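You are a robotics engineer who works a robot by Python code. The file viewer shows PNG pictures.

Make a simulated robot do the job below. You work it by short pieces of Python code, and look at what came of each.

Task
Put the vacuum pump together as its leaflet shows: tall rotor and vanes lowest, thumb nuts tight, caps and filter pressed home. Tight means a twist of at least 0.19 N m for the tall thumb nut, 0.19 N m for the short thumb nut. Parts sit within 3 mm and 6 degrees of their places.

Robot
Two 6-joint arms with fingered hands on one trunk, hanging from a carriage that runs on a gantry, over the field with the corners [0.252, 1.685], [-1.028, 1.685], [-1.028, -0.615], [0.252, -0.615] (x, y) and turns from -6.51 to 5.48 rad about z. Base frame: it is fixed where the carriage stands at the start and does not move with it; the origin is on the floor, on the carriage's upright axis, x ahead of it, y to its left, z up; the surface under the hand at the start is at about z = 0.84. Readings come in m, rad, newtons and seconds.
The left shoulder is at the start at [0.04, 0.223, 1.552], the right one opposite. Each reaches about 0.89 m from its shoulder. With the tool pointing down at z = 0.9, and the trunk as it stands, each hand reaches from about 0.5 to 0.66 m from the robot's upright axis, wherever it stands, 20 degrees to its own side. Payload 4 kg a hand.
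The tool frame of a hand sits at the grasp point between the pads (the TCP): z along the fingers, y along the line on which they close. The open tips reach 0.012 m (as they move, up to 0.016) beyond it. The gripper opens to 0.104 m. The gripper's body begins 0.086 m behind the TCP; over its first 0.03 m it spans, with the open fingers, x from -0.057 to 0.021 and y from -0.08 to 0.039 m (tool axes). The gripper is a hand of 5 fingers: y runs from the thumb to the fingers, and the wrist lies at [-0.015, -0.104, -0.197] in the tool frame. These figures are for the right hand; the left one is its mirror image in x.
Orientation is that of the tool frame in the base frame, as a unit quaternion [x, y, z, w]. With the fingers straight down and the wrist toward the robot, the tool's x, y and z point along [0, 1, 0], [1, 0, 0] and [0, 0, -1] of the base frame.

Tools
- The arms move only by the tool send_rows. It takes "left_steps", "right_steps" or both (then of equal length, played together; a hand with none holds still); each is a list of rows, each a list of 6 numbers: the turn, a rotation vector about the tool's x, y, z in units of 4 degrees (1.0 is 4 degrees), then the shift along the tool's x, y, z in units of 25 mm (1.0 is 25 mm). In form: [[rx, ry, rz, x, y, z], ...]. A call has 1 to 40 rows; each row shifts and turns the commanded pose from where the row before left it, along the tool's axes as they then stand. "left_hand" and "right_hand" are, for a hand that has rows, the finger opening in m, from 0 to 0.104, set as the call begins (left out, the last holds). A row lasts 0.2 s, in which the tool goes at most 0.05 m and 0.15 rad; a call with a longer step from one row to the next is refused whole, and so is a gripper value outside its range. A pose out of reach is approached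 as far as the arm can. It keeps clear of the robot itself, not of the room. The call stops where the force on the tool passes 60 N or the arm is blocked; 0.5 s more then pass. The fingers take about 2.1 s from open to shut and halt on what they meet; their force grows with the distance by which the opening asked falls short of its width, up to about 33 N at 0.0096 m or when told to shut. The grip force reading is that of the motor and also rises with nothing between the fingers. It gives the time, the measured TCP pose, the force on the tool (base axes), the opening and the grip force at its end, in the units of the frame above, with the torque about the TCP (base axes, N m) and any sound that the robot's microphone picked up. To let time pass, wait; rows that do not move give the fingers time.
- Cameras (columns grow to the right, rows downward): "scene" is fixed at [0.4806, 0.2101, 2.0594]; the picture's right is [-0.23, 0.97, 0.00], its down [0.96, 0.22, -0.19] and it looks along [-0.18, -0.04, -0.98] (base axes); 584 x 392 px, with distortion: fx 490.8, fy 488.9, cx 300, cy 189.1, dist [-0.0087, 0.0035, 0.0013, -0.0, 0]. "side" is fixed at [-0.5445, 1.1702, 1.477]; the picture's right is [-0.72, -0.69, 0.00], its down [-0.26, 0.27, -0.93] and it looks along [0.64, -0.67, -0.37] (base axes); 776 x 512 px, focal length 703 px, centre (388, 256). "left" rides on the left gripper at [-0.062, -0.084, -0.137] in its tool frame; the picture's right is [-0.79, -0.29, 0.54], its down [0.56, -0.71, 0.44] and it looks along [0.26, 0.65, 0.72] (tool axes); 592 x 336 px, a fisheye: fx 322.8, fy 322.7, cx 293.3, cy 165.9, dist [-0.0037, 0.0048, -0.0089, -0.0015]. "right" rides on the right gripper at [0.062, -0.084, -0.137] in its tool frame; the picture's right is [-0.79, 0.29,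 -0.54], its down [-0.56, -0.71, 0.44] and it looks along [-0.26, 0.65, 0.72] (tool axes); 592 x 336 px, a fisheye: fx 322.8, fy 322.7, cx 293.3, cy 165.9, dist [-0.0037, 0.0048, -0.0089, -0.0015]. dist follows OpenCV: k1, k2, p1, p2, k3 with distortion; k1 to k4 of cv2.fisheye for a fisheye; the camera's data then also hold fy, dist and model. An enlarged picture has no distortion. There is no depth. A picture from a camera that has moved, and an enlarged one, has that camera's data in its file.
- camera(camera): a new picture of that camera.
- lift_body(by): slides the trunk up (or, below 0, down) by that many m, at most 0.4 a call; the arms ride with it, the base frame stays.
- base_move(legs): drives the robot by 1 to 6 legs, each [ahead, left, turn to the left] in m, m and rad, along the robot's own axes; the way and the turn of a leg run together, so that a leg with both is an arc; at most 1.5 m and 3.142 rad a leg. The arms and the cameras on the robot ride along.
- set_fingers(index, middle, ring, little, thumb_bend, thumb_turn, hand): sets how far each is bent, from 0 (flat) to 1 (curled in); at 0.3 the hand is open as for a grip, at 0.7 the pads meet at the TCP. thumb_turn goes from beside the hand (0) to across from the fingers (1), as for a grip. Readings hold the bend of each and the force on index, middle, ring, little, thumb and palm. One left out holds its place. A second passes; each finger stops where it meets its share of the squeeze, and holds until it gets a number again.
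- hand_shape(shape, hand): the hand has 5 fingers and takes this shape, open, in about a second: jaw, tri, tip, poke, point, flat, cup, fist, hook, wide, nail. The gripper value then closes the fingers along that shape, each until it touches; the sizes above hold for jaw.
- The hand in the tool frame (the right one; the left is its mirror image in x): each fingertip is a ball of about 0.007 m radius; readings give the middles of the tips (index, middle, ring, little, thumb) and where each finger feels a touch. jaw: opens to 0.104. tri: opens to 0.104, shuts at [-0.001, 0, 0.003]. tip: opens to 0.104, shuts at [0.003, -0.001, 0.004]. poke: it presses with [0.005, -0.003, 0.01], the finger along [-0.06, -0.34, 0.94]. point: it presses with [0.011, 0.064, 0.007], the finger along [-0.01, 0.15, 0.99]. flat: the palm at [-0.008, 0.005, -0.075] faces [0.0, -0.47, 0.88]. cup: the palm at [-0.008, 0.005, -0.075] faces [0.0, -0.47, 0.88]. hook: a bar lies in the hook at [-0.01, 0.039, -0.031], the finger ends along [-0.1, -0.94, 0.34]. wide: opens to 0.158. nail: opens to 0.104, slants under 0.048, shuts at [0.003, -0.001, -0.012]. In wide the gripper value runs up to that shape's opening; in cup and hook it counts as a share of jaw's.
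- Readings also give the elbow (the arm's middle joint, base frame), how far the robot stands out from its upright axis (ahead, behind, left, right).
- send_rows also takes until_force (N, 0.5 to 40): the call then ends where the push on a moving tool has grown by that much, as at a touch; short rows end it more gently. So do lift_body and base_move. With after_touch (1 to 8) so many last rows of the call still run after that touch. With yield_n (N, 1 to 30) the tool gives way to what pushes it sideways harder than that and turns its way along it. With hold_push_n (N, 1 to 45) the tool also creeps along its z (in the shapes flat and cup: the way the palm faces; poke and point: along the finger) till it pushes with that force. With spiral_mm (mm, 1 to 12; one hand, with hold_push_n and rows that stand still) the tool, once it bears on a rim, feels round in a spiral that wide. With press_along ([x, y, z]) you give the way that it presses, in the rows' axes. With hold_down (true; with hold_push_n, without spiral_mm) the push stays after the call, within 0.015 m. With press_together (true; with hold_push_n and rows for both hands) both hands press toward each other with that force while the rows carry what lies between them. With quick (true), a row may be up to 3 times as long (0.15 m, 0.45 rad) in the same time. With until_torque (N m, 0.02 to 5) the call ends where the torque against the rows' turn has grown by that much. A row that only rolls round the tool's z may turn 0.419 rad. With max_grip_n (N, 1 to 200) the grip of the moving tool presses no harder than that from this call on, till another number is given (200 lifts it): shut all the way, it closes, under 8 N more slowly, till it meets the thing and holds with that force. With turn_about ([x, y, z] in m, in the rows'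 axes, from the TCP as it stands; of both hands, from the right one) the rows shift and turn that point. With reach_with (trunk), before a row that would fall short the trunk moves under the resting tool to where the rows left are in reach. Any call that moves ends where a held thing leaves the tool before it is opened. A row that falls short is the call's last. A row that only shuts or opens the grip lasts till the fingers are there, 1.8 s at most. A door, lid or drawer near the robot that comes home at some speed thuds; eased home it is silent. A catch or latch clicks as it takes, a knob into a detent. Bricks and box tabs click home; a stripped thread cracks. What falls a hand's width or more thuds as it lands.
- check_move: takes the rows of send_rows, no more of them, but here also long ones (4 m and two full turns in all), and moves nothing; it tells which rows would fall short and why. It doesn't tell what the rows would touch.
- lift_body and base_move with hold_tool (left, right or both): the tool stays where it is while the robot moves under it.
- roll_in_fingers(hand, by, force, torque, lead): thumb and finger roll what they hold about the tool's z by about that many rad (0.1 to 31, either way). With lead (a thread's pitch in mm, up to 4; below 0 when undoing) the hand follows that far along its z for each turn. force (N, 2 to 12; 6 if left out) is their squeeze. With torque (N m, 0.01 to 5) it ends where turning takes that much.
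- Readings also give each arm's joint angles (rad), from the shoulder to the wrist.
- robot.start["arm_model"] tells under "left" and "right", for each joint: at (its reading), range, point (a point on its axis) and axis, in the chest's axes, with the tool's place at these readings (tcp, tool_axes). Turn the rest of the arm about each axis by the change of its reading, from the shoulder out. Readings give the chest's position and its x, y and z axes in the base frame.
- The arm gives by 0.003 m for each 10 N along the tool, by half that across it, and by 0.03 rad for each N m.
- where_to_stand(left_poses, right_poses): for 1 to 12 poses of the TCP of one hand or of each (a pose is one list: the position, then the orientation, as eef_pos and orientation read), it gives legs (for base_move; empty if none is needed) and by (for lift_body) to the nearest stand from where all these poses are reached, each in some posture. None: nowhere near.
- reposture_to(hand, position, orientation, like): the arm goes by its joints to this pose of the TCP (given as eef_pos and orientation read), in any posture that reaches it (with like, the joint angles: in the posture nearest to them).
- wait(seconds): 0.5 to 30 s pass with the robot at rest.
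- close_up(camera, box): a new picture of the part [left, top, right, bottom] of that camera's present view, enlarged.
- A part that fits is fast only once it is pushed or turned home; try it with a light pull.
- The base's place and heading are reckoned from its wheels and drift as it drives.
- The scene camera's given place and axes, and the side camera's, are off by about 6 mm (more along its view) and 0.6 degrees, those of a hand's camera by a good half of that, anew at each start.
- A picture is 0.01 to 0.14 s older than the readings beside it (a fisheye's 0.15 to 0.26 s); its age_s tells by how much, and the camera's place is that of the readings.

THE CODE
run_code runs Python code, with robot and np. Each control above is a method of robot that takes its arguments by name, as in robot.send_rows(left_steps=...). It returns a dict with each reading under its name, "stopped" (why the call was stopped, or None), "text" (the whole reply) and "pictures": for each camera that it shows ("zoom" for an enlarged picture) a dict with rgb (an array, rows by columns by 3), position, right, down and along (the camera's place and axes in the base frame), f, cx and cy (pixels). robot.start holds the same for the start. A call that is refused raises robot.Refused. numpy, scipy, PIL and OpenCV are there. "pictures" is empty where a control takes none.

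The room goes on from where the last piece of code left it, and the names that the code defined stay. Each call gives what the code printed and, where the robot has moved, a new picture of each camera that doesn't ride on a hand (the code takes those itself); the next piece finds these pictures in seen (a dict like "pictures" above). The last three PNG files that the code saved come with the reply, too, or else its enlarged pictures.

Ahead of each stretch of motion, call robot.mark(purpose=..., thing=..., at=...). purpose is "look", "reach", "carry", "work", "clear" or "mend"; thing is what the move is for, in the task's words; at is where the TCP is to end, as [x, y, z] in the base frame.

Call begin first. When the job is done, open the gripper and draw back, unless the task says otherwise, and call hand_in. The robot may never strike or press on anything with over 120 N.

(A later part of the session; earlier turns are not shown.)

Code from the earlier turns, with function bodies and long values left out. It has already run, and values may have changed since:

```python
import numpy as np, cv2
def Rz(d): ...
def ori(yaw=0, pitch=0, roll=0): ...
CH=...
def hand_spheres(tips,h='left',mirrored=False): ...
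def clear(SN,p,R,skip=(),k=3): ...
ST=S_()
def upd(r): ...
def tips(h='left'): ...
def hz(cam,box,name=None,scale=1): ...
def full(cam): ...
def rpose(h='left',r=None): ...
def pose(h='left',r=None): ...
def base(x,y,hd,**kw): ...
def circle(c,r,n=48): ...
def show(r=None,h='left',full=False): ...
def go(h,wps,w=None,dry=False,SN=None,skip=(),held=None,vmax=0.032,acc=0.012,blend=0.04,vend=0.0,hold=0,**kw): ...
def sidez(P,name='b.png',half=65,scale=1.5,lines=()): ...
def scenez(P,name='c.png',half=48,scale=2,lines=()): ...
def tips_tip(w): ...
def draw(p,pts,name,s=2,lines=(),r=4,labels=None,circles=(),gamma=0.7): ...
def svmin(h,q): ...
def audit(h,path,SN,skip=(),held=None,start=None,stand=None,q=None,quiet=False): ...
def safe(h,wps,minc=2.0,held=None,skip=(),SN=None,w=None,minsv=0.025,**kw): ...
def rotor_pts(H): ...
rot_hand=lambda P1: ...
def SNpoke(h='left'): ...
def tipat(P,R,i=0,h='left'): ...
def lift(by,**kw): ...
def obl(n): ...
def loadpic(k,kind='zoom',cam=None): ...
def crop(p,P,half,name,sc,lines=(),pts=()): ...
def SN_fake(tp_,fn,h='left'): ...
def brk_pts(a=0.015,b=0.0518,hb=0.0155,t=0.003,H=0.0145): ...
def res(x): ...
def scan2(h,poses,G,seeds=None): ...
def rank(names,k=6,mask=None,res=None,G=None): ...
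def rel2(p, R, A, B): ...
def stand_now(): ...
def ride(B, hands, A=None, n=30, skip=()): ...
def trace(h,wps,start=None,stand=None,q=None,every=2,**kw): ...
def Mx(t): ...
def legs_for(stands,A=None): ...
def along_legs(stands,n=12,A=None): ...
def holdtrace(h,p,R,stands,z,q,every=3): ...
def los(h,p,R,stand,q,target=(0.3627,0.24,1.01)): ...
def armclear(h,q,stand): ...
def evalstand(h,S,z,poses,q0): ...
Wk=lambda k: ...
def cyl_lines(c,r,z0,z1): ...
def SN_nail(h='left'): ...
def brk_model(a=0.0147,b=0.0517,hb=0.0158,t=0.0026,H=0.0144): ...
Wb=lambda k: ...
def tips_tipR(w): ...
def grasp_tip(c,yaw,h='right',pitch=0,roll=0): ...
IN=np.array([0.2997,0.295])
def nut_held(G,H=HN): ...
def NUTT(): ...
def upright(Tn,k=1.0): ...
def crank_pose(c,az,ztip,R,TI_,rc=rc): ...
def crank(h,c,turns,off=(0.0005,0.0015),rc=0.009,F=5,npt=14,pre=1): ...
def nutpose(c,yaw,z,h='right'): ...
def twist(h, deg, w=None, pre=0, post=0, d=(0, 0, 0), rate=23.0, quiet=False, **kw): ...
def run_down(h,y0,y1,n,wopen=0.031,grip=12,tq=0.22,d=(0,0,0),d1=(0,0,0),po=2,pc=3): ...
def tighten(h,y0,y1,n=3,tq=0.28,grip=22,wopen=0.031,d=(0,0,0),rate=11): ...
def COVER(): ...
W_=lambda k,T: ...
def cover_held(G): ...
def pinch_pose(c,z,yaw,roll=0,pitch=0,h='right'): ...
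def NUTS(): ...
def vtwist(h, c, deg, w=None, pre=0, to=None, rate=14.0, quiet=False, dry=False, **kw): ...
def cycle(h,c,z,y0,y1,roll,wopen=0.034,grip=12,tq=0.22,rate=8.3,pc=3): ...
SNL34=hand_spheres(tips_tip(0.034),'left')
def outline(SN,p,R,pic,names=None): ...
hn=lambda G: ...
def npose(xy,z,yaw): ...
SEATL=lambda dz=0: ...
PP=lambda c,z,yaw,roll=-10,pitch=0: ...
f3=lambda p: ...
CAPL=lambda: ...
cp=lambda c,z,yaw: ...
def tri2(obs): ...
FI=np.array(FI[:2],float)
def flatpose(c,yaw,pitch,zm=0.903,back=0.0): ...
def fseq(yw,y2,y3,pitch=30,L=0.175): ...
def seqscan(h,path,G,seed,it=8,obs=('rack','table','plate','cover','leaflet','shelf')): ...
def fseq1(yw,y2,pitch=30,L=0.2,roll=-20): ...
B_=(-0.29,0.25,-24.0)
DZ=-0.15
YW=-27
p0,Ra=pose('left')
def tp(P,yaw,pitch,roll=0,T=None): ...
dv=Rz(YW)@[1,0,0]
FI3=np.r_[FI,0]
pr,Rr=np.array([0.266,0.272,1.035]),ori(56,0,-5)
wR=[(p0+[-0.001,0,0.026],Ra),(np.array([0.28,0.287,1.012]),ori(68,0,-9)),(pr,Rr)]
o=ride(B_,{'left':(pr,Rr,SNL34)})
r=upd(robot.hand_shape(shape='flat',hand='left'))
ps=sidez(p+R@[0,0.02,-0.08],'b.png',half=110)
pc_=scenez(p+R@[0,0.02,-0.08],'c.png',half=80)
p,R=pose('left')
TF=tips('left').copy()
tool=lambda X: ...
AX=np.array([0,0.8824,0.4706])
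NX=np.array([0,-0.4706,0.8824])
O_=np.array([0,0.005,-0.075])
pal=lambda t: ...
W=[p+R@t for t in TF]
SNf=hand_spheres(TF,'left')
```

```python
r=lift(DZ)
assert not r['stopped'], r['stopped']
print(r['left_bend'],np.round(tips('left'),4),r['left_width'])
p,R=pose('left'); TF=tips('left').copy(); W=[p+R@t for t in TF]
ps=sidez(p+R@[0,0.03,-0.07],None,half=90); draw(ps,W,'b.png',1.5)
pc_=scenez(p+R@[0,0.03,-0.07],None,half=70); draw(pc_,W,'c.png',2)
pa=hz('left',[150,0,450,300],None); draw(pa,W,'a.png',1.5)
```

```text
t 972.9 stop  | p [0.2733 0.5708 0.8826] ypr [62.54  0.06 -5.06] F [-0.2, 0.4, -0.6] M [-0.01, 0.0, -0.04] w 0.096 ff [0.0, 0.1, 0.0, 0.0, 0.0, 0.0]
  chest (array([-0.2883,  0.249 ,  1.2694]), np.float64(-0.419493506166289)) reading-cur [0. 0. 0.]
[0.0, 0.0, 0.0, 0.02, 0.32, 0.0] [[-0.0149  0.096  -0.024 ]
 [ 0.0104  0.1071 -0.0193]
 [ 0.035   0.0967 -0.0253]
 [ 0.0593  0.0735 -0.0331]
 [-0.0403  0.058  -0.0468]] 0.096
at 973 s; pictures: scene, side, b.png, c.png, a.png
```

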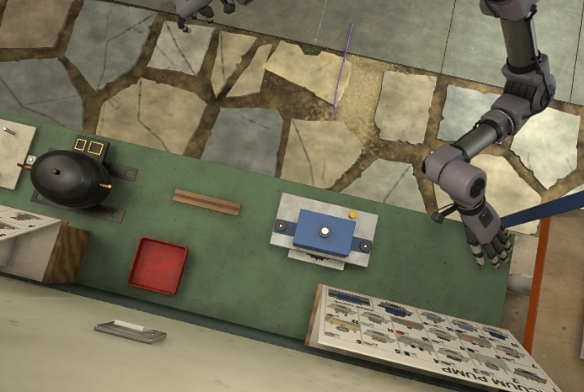

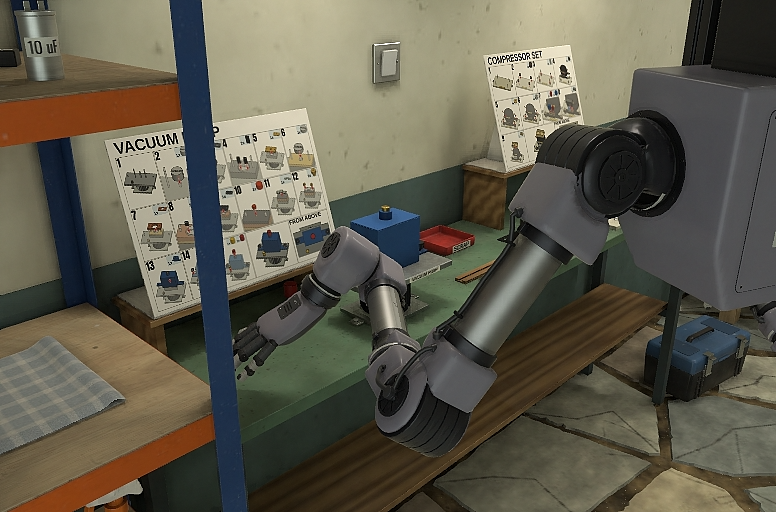

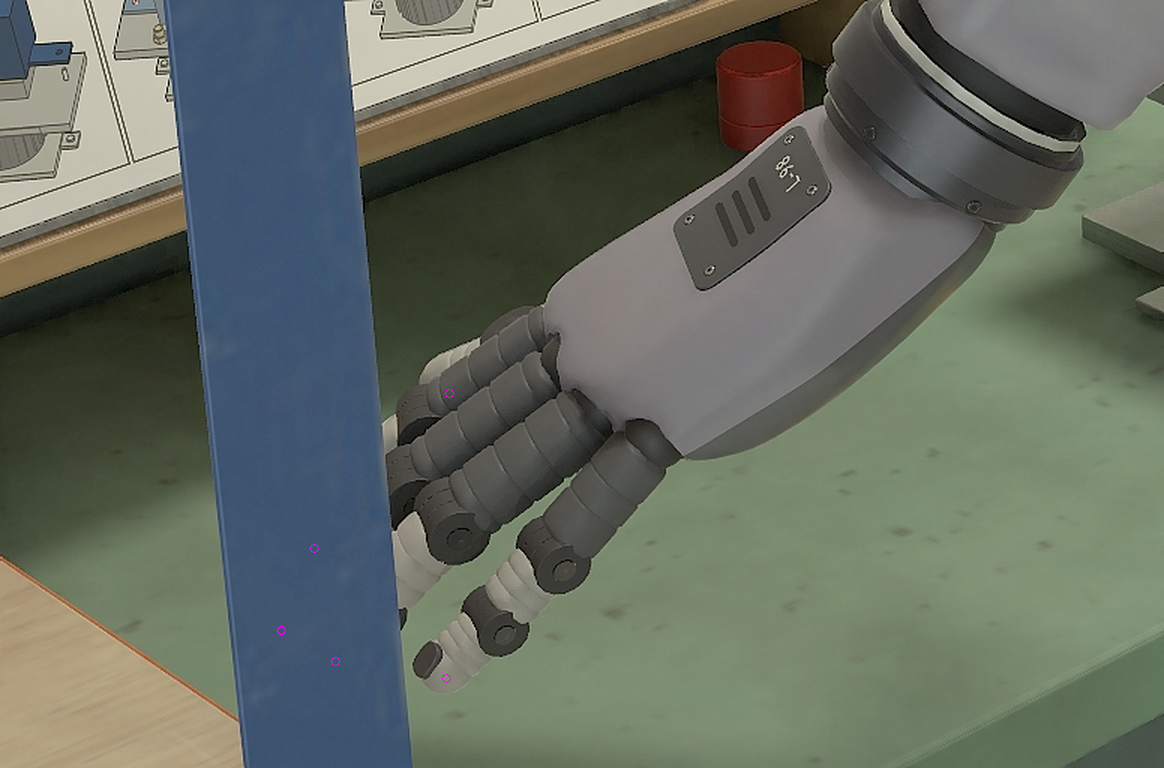

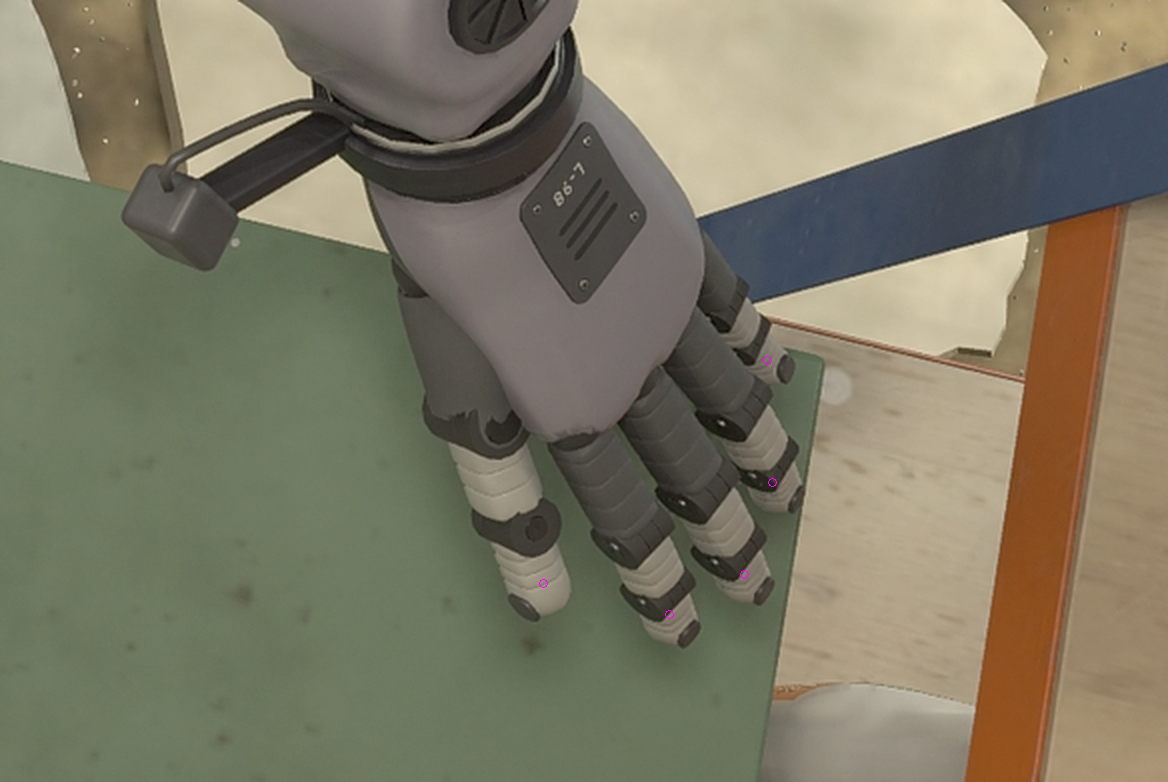

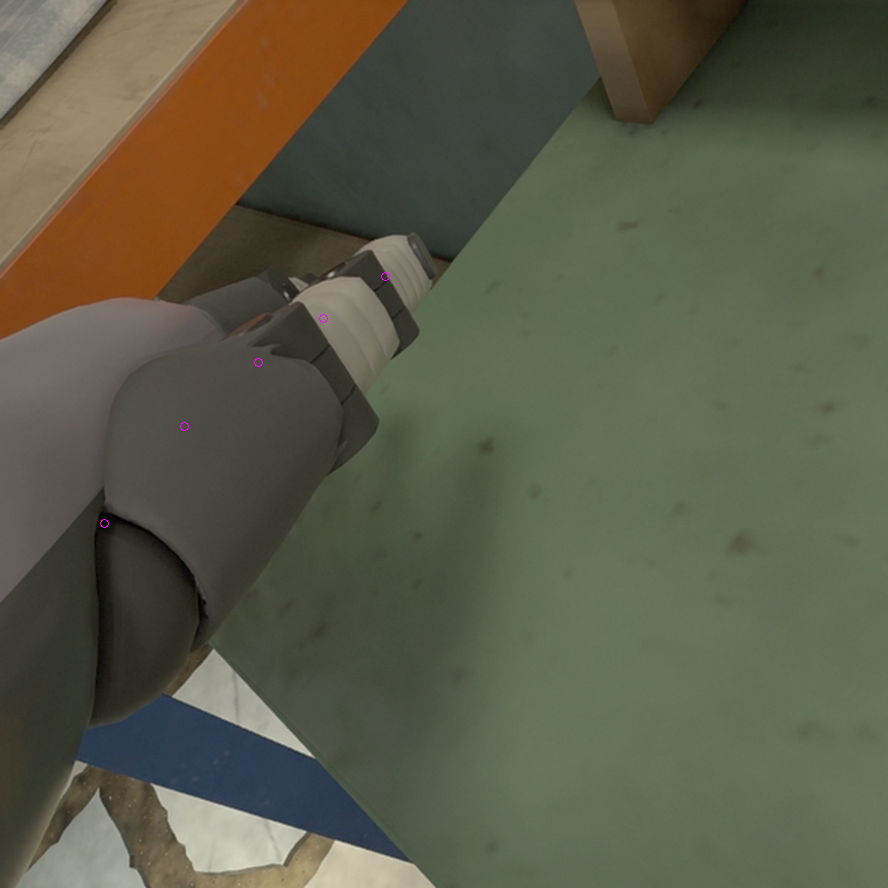

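```python
X,e=tri2([(ps,446,672,1.5),(pc_,772,365,2)]); off=X-W[3]; print('little tip off',np.round(1000*off,1),e)
tool=lambda X:R.T@(X-off-p)
J={}
for n,(a,b) in {'iPIP':((418,411),(634,542)),'mPIP':((404,482),(697,490)),'rPIP':((451,525),(733,410)),'lPIP':((553,560),(728,305)),'lDIP':((496,624),(752,342)),
                'scr1':((689,218),(583,284)),'scr2':((710,271),(635,217)),'scr3':((812,191),(587,140)),'scr4':((789,139),(537,209))}.items():
    X,e=tri2([(ps,*a,1.5),(pc_,*b,2)]); J[n]=tool(X); print(n,np.round(tool(X),4),pal(tool(X)),e)
for t in TF: print(pal(t))
for t in CH: print([pal(x) for x in t])
```

```text
little tip off [0.9 0.2 1.4] [array([-3.1, -0.3]), array([-1.9, -1.9])]
iPIP [-0.0175  0.0672 -0.0559] [-17.5  63.9 -12.4] [array([0.9, 0.1]), array([0.6, 0.6])]
mPIP [ 0.0074  0.0737 -0.0524] [  7.4  71.3 -12.4] [array([2.8, 0.3]), array([1.8, 1.9])]
rPIP [ 0.0316  0.0668 -0.0548] [ 31.6  64.1 -11.3] [array([-1.9, -0.2]), array([-1.2, -1.2])]
lPIP [ 0.0543  0.0474 -0.0565] [54.3 46.1 -3.6] [array([-6.7, -0.6]), array([-4. , -4.3])]
lDIP [ 0.0566  0.0619 -0.0427] [56.6 65.4  1.7] [array([-7.3, -0.6]), array([-4.4, -4.6])]
scr1 [ 0.0058  0.0021 -0.1143] [  5.8 -21.  -33.3] [array([0.8, 0.1]), array([0.5, 0.6])]
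scr2 [ 0.0302  0.002  -0.1138] [ 30.2 -20.9 -32.8] [array([-0.4, -0. ]), array([-0.2, -0.3])]
scr3 [ 0.0301 -0.0231 -0.1316] [ 30.1 -51.5 -36.7] [array([0.5, 0. ]), array([0.3, 0.3])]
scr4 [ 0.0059 -0.0226 -0.1324] [  5.9 -51.4 -37.7] [array([0.2, 0. ]), array([0.1, 0.1])]
[-14.9 104.3   2.2]
[ 10.4 116.3   1.1]
[ 35.  104.3   0.7]
[59.3 80.2  4.7]
[-40.3  60.   -0.1]
[array([-12. ,  19.3, -14.8]), array([-11. ,  52.8,  16.1]), array([-11. ,  71.9,  34.2]), array([-11.2,  83.7,  43.9])]
[array([  8. ,  21.4, -21.6]), array([10. , 61.5,  8. ]), array([10. , 81.4, 30. ]), array([ 9.8, 85. , 44.7])]
[array([ 28. ,  19.6, -20.6]), array([31. , 57.5,  7.9]), array([31. , 77.2, 27.9]), array([31.5, 83.5, 40.9])]
[array([ 47. ,  15.2, -12.7]), array([50. , 42.8,  8.4]), array([53. , 58.7, 19.7]), array([54.9, 70.3, 26.4])]
[array([ -5. , -40.3,  -1.2]), array([ -3. , -30.9,  43.7]), array([ -1. , -23.9,  77.4]), array([  0.4, -21. ,  98. ])]
at 973 s; pictures: none, as the robot has not moved
```

```python
unp=lambda x,a,n: np.array([x/1000,0,0])+O_+AX*a/1000+NX*n/1000
def SNflat(T=None):
    T=TF if T is None else T; S=[];N=[]
    mcp=[(-12,20,-18),(8,22,-21),(28,20,-20),(47,14,-12)]; pip=[(-15,64,-12.4),(9,71,-12.4),(32,64,-11.3),(54,46,-3.6)]
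    for k,nm in enumerate('imrl'):
        a=unp(*mcp[k]); b=unp(*pip[k]); b=b+0.4*(T[k]-TF[k])
        for u in np.linspace(0,1,5): S.append([*(a*(1-u)+b*u),0.0115-0.001*u]); N.append(nm+'0')
        for u in np.linspace(0,1,7)[1:]: S.append([*(b*(1-u)+T[k]*u),0.0105-0.0033*u]); N.append(nm+('T' if u==1 else '1'))
    a=unp(-8,-40,-1)
    for u in np.linspace(0,1,10): S.append([*(a*(1-u)+T[4]*u),0.018-0.010*u]); N.append('t')
    for x in (0,18,36):
        for a_,n_ in ((0,-22),(-21,-23),(-51,-27)): S.append([*unp(x,a_,n_),0.011]); N.append('back')
    for s,n in zip(*SNL34):
        if n in('palm','ring','wr0','wr','cam','camarm'): S.append(list(s)); N.append(n)
    return np.array(S),N
SNF=SNflat()
TIPF=unp(-2.3,104.3,2.0)   # midway between index and middle, level with the index tip
PT=32; ZI=0.8845
def fpose(a,lat=0,z=ZI,c=None,yaw=None,pitch=None):
    yaw=YW if yaw is None else yaw; c=FI if c is None else c
    return tp(np.r_[c,z]+Rz(yaw)@[a,lat,0],yaw,PT if pitch is None else pitch)
wI=[tp((0.405,0.565,0.90),30,8),tp((0.43,0.465,0.892),-5,19),fpose(-0.115,z=0.886),fpose(-0.04)]
go('left',wI,dry='check',SN=SNF)
print(clear(SNF,*fpose(-0.04),k=6)); print(clear(SNF,*fpose(0.02),k=6))
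for a in (-0.02,0.0): print(clear(SNF,*fpose(a),k=3))
q1=trace('left',wI+[fpose(0.02)],every=3)
q2=trace('left',[fpose(-0.18)],start=fpose(0.02),q=q1,every=2)
```

```text
rows 21 ik err 0.0000 margin 0.22 dq 0.23 sv 0.058@20 clear [(17.4, 'shelf', 'm0', 20), (17.6, 'filter', 'mT', 20), (19.1, 'table', 't', 20), (33.1, 'leaflet', 'm0', 20)] arm (34.6, 'table', 'arm')
every row is in reach
[(17.4, 'shelf', 'm0'), (17.6, 'filter', 'mT'), (19.1, 'table', 't'), (33.1, 'leaflet', 'm0'), (37.0, 'plate', 'cam'), (48.2, 'legR', 't')]
[(8.1, 'wall', 'rT'), (11.0, 'filter', 'i1'), (14.9, 'shelf', 'palm'), (19.1, 'table', 't'), (19.2, 'legR', 't'), (20.9, 'plate', 'cam')]
[(11.0, 'filter', 'mT'), (14.9, 'shelf', 'palm'), (19.1, 'table', 't')]
[(9.1, 'filter', 'iT'), (14.9, 'shelf', 'palm'), (19.1, 'table', 't')]
0 [0.276 0.569 0.882] [61.  0. -5.] [-0.11  0.64  1.99 -0.02 -1.78  1.61] e 0.0000 m 0.22 sv 0.071 elbow [-0.08  0.62  0.99]
3 [0.3   0.545 0.872] [46.  5. -3.] [-0.08  0.54  1.94 -0.15 -1.6   1.33] e 0.0000 m 0.40 sv 0.091 elbow [-0.08  0.59  0.97]
6 [0.325 0.518 0.861] [28.  9. -1.] [-0.07  0.48  1.88 -0.19 -1.36  1.06] e 0.0000 m 0.63 sv 0.108 elbow [-0.09  0.58  0.96]
9 [0.338 0.494 0.848] [10. 15. -1.] [-0.15  0.51  1.87 -0.14 -1.02  0.89] e 0.0000 m 0.65 sv 0.116 elbow [-0.11  0.59  0.97]
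12 [0.355 0.466 0.834] [-8. 21. -0.] [-0.17  0.52  1.79 -0.01 -0.68  0.64] e 0.0000 m 0.69 sv 0.105 elbow [-0.11  0.6   0.97]
15 [0.385 0.428 0.819] [-23.  30.  -0.] [-0.09  0.49  1.65  0.36 -0.39  0.15] e 0.0000 m 0.66 sv 0.070 elbow [-0.09  0.58  0.96]
18 [0.461 0.383 0.813] [-27.  32.  -0.] [ 0.21  0.4   1.37  0.7  -0.41 -0.33] e 0.0000 m 0.57 sv 0.058 elbow [-0.02  0.52  0.97]
21 [0.513 0.357 0.813] [-27.  32.  -0.] [ 0.42  0.35  1.11  0.81 -0.41 -0.53] e 0.0000 m 0.52 sv 0.051 elbow [0.03 0.48 0.99]
0 [0.507 0.36  0.813] [-27.  32.   0.] [ 0.4   0.35  1.15  0.79 -0.41 -0.5 ] e 0.0000 m 0.52 sv 0.052 elbow [0.03 0.48 0.98]
2 [0.465 0.381 0.813] [-27.  32.   0.] [ 0.22  0.4   1.35  0.71 -0.41 -0.35] e 0.0000 m 0.57 sv 0.058 elbow [-0.02  0.52  0.97]
4 [0.41  0.41  0.813] [-27.  32.   0.] [ 0.    0.47  1.56  0.62 -0.37 -0.16] e 0.0000 m 0.64 sv 0.059 elbow [-0.07  0.57  0.96]
6 [0.356 0.437 0.813] [-27.  32.   0.] [-0.2   0.55  1.7   0.48 -0.28  0.06] e 0.0000 m 0.72 sv 0.054 elbow [-0.12  0.61  0.98]
8 [0.334 0.448 0.813] [-27.  32.   0.] [-0.29  0.58  1.74  0.38 -0.22  0.19] e 0.0000 m 0.75 sv 0.048 elbow [-0.13  0.63  0.98]
at 973 s; pictures: scene, side
```

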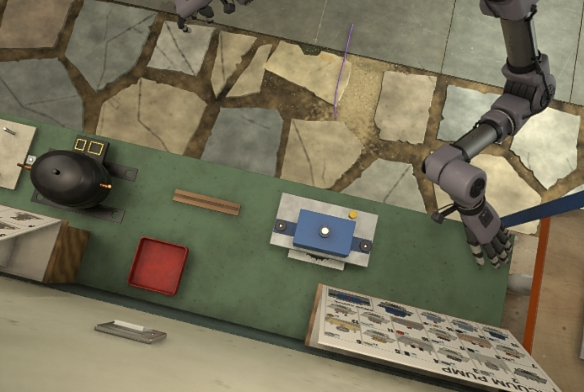

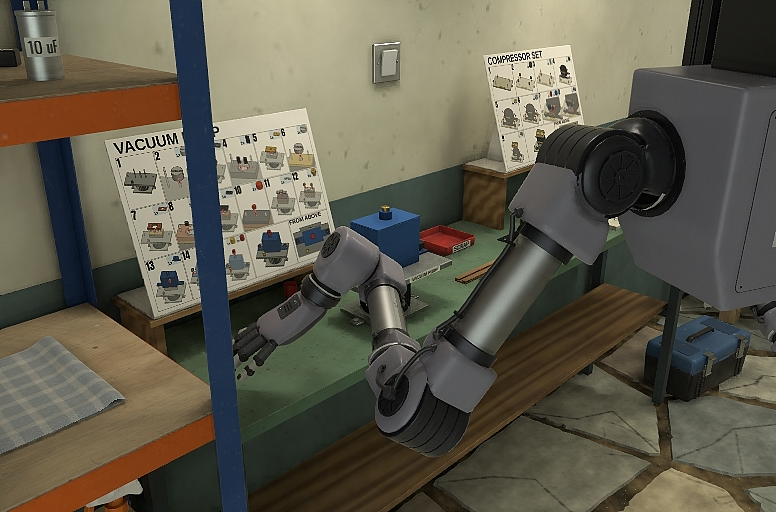

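```python
r=go('left',wI,vmax=0.028,hold=2)
p,R=pose('left'); W=[p+R@t for t in TF]
scr=[p+R@J[k] for k in ('scr1','scr2','scr3','scr4')]
FL=lambda c:[circle(np.r_[c,0.8675],0.014),circle(np.r_[c,0.8405],0.014)]
ps=sidez(np.array([0.46,0.38,0.89]),None,half=80); draw(ps,W+scr,'b.png',1.5,lines=FL(FI))
pc_=scenez(p+R@[0,0.0,-0.1],None,half=60); draw(pc_,scr,'c.png',2)
pa=hz('left',[200,40,420,260],None); draw(pa,W,'a.png',1.5,lines=FL(FI))
```

```text
t 978.0 stop  | p [0.4594 0.3833 0.8128] ypr [-27.33  31.85   0.05] F [0.6, 0.5, -0.9] M [0.02, -0.06, -0.01] w 0.096 ff [0.0, 0.0, 0.0, 0.0, 0.1, 0.0]
  extra {'left_mean force': [0.35, 0.12, -0.16]}
  cur [0.4592 0.3844 0.8131] reading-cur mm [ 0.2 -1.1 -0.3] deg [ 0.11  0.12 -0.3 ]
at 978 s; pictures: scene, side, b.png, c.png, a.png
```

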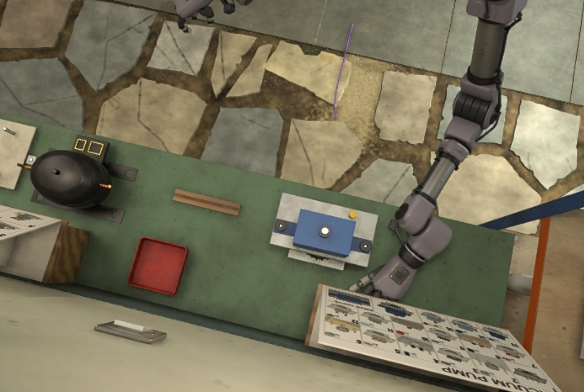

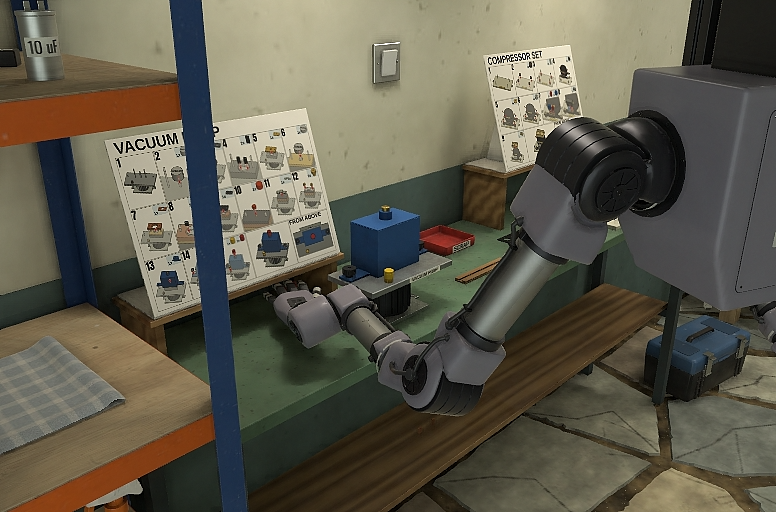

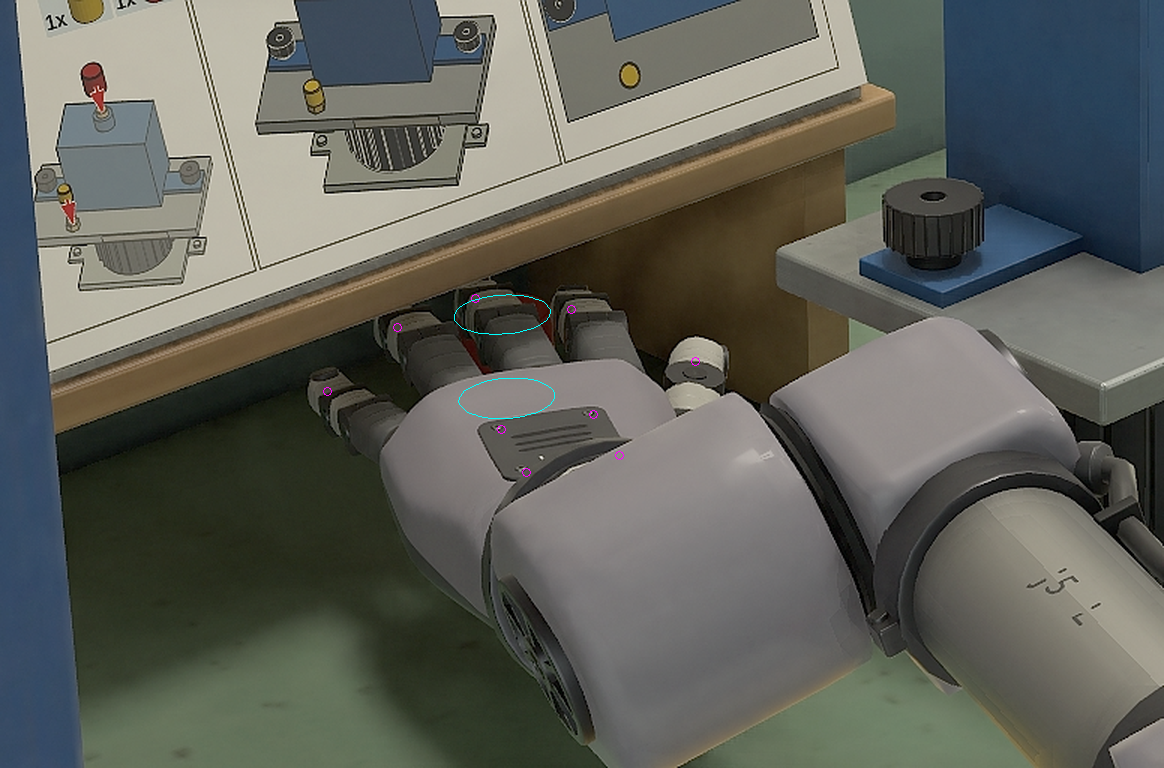

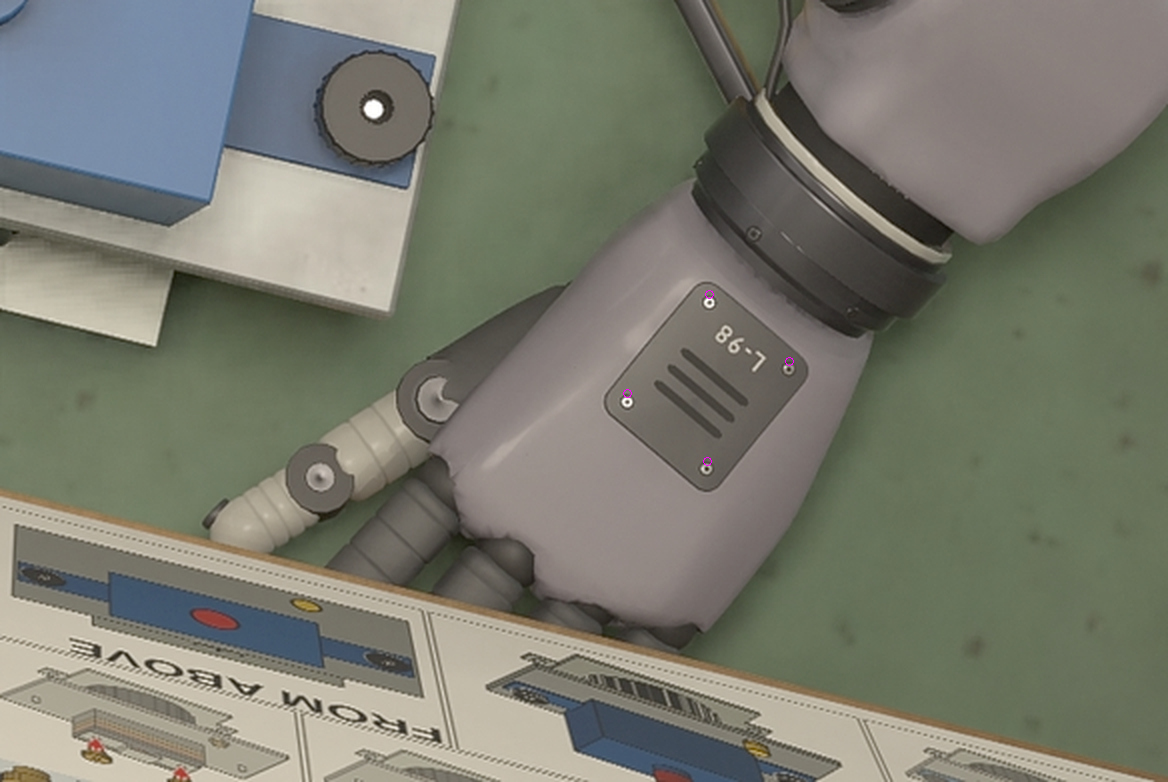

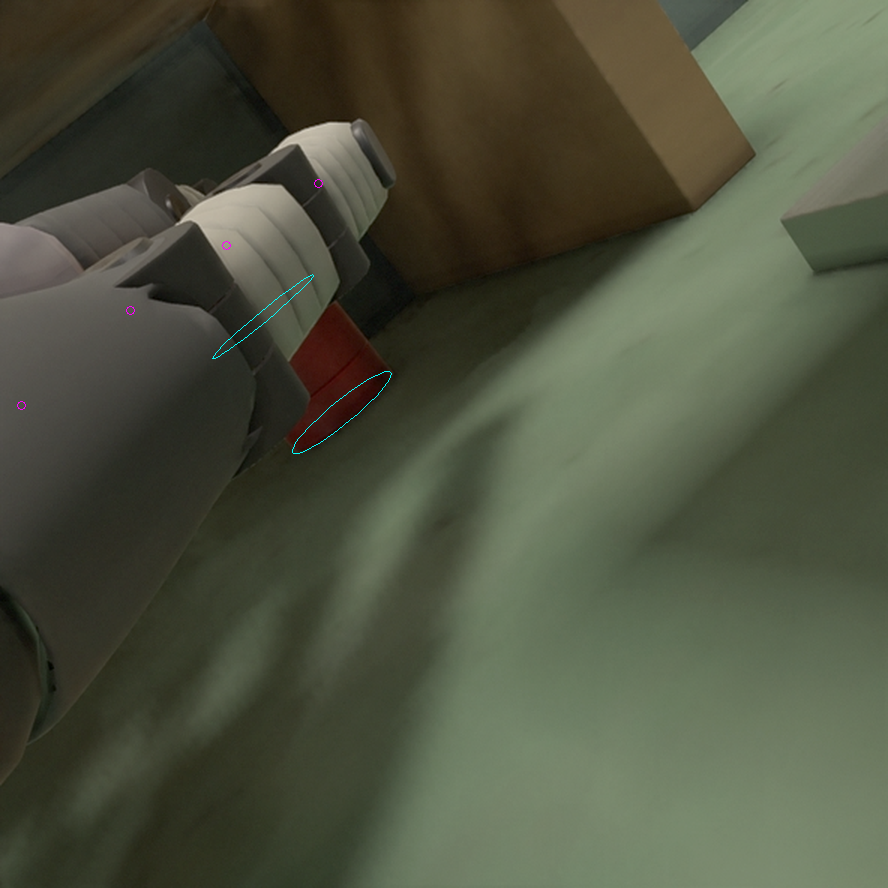

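```python
ST.cur['left']=(pose('left')[0]+[0.001,-0.0003,0.0003],pose('left')[1])
r=go('left',[fpose(0.016)],vmax=0.008,acc=0.004,until_force=3)
assert not r['stopped']
p,R=pose('left'); W=[p+R@t for t in TF]
scr=[p+R@J[k] for k in ('scr1','scr2','scr3','scr4')]
ps=sidez(np.array([0.47,0.38,0.89]),None,half=80); draw(ps,W+scr,'b.png',1.5,lines=FL(FI))
pa=hz('left',[240,80,380,220],None); draw(pa,W,'a.png',1.5,lines=FL(FI))
```

```text
t 981.5 stop  | p [0.5078 0.3583 0.8133] ypr [-27.36  31.9    0.17] F [0.3, -0.1, 1.8] M [0.0, -0.01, 0.0] w 0.096 ff [0.1, 0.0, 0.0, 0.0, 0.0, 0.1]
  cur [0.5091 0.359  0.8131] reading-cur mm [-1.3 -0.7  0.2] deg [ 0.17  0.02 -0.28]
at 982 s; pictures: scene, side, b.png, a.png
```

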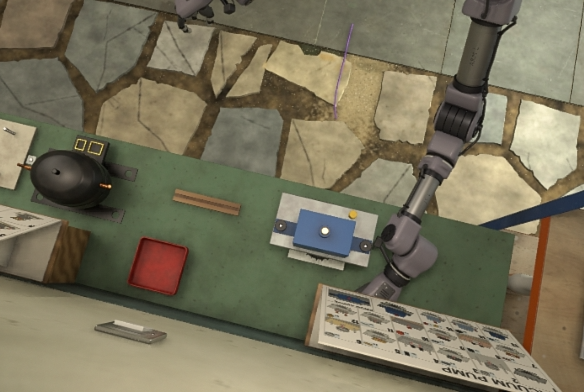

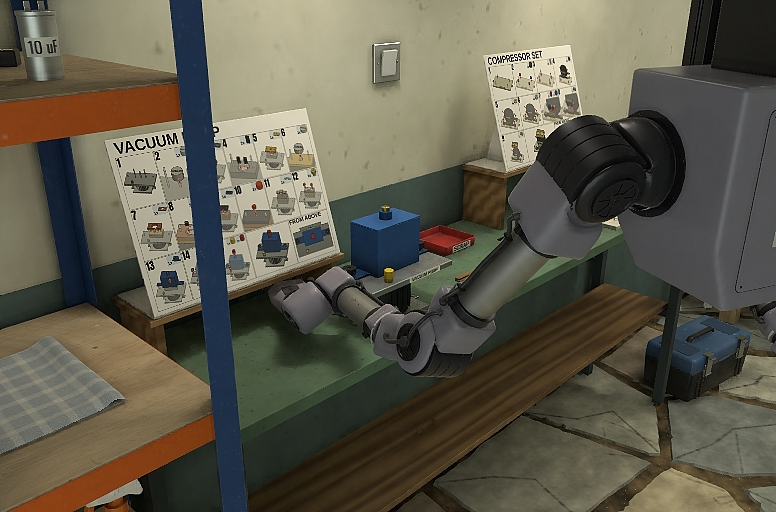

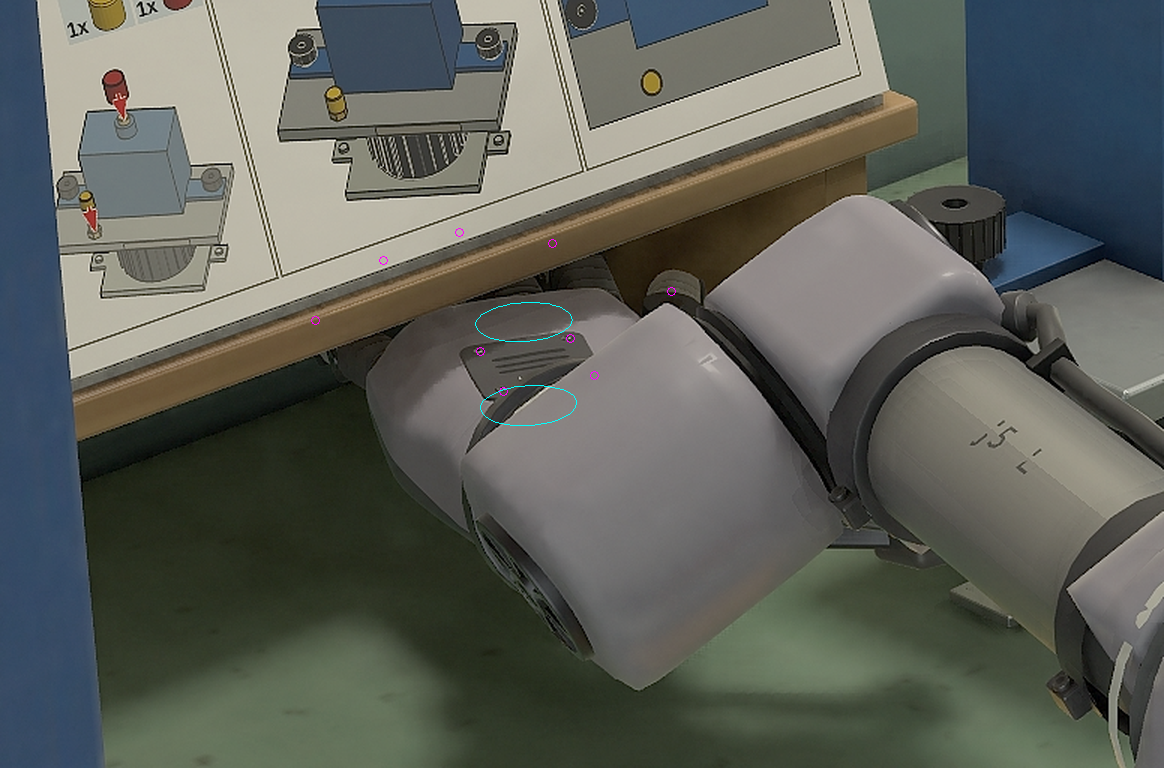

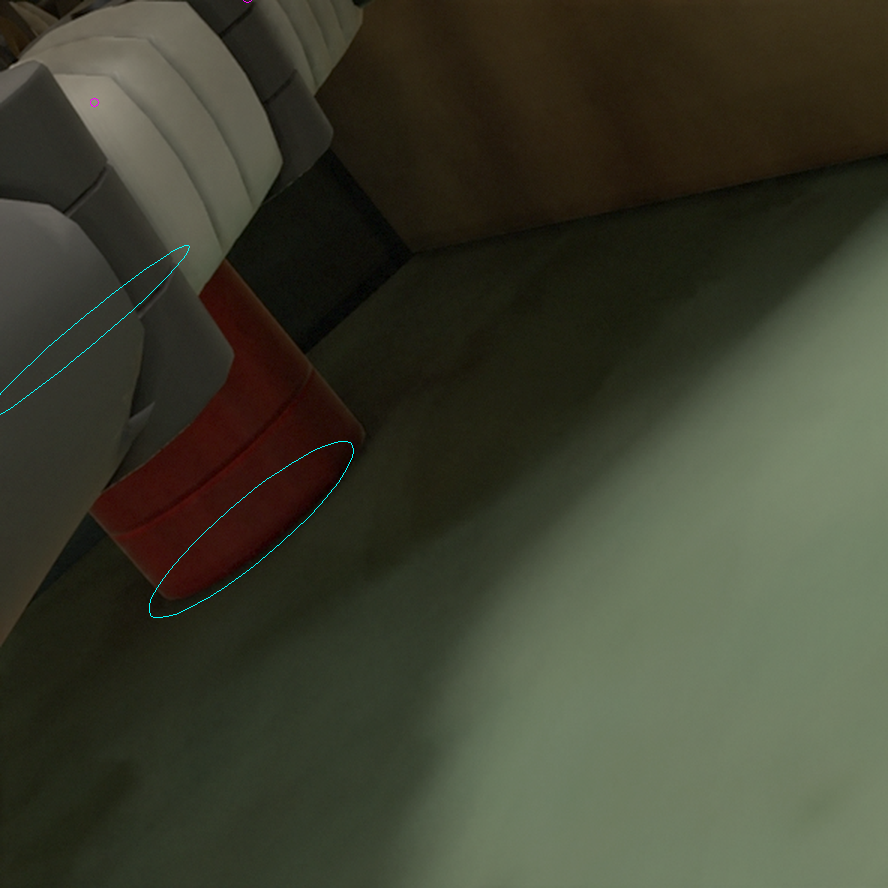

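```python
r=go('left',[fpose(0.018,lat=-0.001)],vmax=0.004,acc=0.004,max_grip_n=5)
robot.mark(purpose='work',thing='filter',at=f3(fpose(-0.18)[0]))
r=upd(robot.set_fingers(hand='left',index=0.13,middle=0.17)); show(r,'left')
print(r['left_bend'],r.get('left_touch'),[pal(t).tolist() for t in tips('left')])
p,R=pose('left'); W=[p+R@t for t in tips('left')]
print([np.round(1000*(Rz(-YW)@(w-np.r_[FI,0.8675])),1).tolist() for w in W[:3]])
pa=hz('left',[220,80,360,220],None); draw(pa,W,'a.png',1.5,lines=FL(FI))
```

```text
t 982.3 stop  | p [0.5097 0.3569 0.8138] ypr [-27.36  31.9    0.17] F [0.3, -0.8, 0.0] M [0.01, -0.01, 0.01] w 0.096 ff [0.0, 0.0, 0.0, 0.1, 0.0, 0.0]
  cur [0.5104 0.3572 0.8131] reading-cur mm [-0.7 -0.3  0.7] deg [ 0.17  0.02 -0.28]
t 983.6 stop  | p [0.5096 0.3572 0.8136] ypr [-27.36  31.9    0.17] F [-0.3, 0.8, 0.7] M [-0.04, 0.02, 0.01] w 0.0362 ff [0.1, 0.1, 0.1, 0.1, 0.0, 0.0]
  extra {'left_mean force': [0.05, 0.25, 0.16]}
[0.03, 0.07, 0.0, 0.02, 0.32, 0.0] None [[-15.1, 103.3, 6.1], [10.6, 112.2, 13.6], [35.0, 104.3, 0.7], [59.3, 80.2, 4.7], [-40.3, 60.0, -0.1]]
[[17.3, -13.8, 12.8], [26.7, 11.9, 6.0], [17.9, 36.3, 18.3]]
at 984 s; pictures: scene, side, a.png
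```

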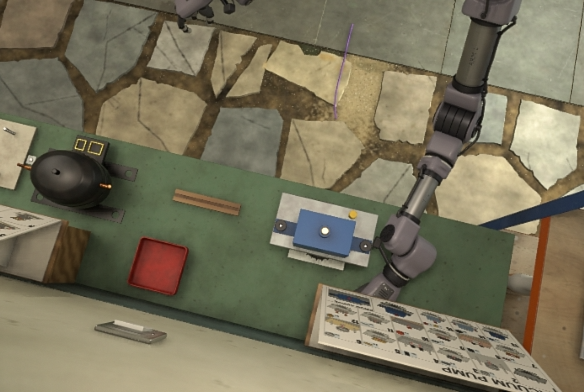

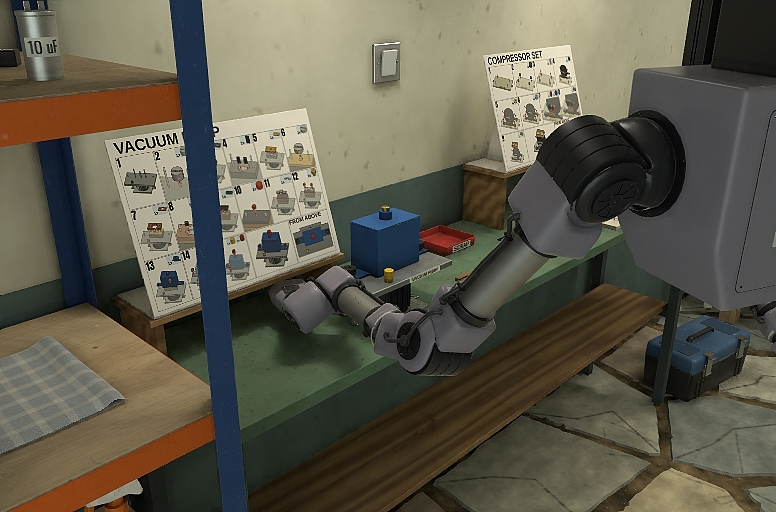

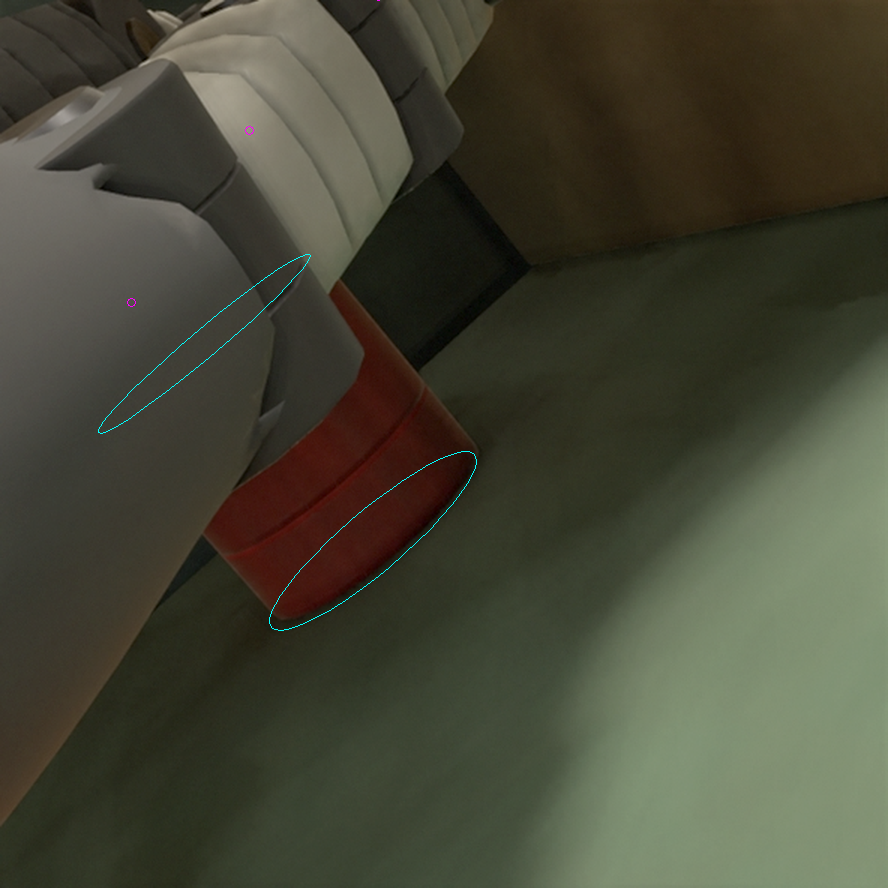

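```python
def fstate(r):
    p,R=pose('left'); W=[p+R@t for t in tips('left')]
    print('t',r['t'],'bend',r['left_bend'],'ff',r['left_finger forces'],'touch',r.get('left_touch'),'F',r.get('left_mean force',r['left_wrist_force']))
    print('   tips vs filter top',[np.round(1000*(Rz(-YW)@(w-np.r_[FI,0.8675])),1).tolist() for w in W[:3]]); return W
r=upd(robot.wait(seconds=0.6)); W=fstate(r)
```

```text
t 984.2 bend [0.05, 0.09, 0.0, 0.02, 0.32, 0.0] ff [0.0, 0.2, 0.0, 0.0, 0.0, 0.0] touch None F [0.21, 0.15, 0.28]
   tips vs filter top [[15.6, -13.0, 11.0], [25.2, 11.1, 1.7], [17.9, 36.3, 18.3]]
at 984 s; pictures: scene, side
```

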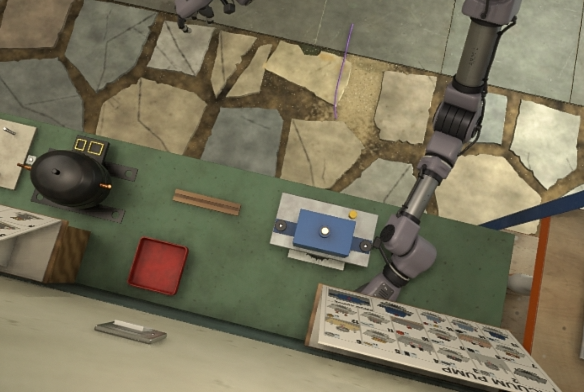

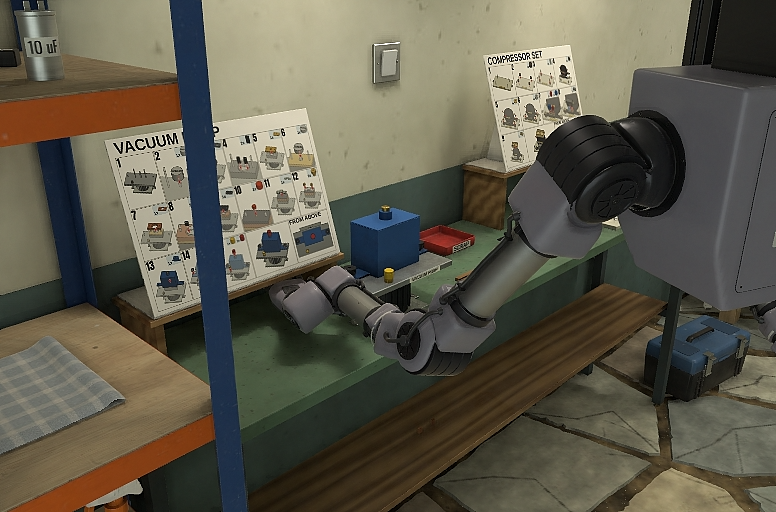

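```python
r=upd(robot.wait(seconds=1.6)); W=fstate(r)
pa=hz('left',[220,80,360,220],None); draw(pa,W,'a.png',1.5,lines=FL(FI))
```

```text
t 985.8 bend [0.09, 0.14, 0.0, 0.01, 0.33, 0.0] ff [0.0, 2.1, 0.0, 0.0, 0.1, 0.0] touch [None, [0.007, 0.078, -0.0137], None, None, None] F [0.07, -0.23, 0.98]
   tips vs filter top [[14.7, -12.6, 3.9], [19.6, 11.3, -6.5], [17.9, 36.3, 18.3]]
at 986 s; pictures: scene, side, a.png
```

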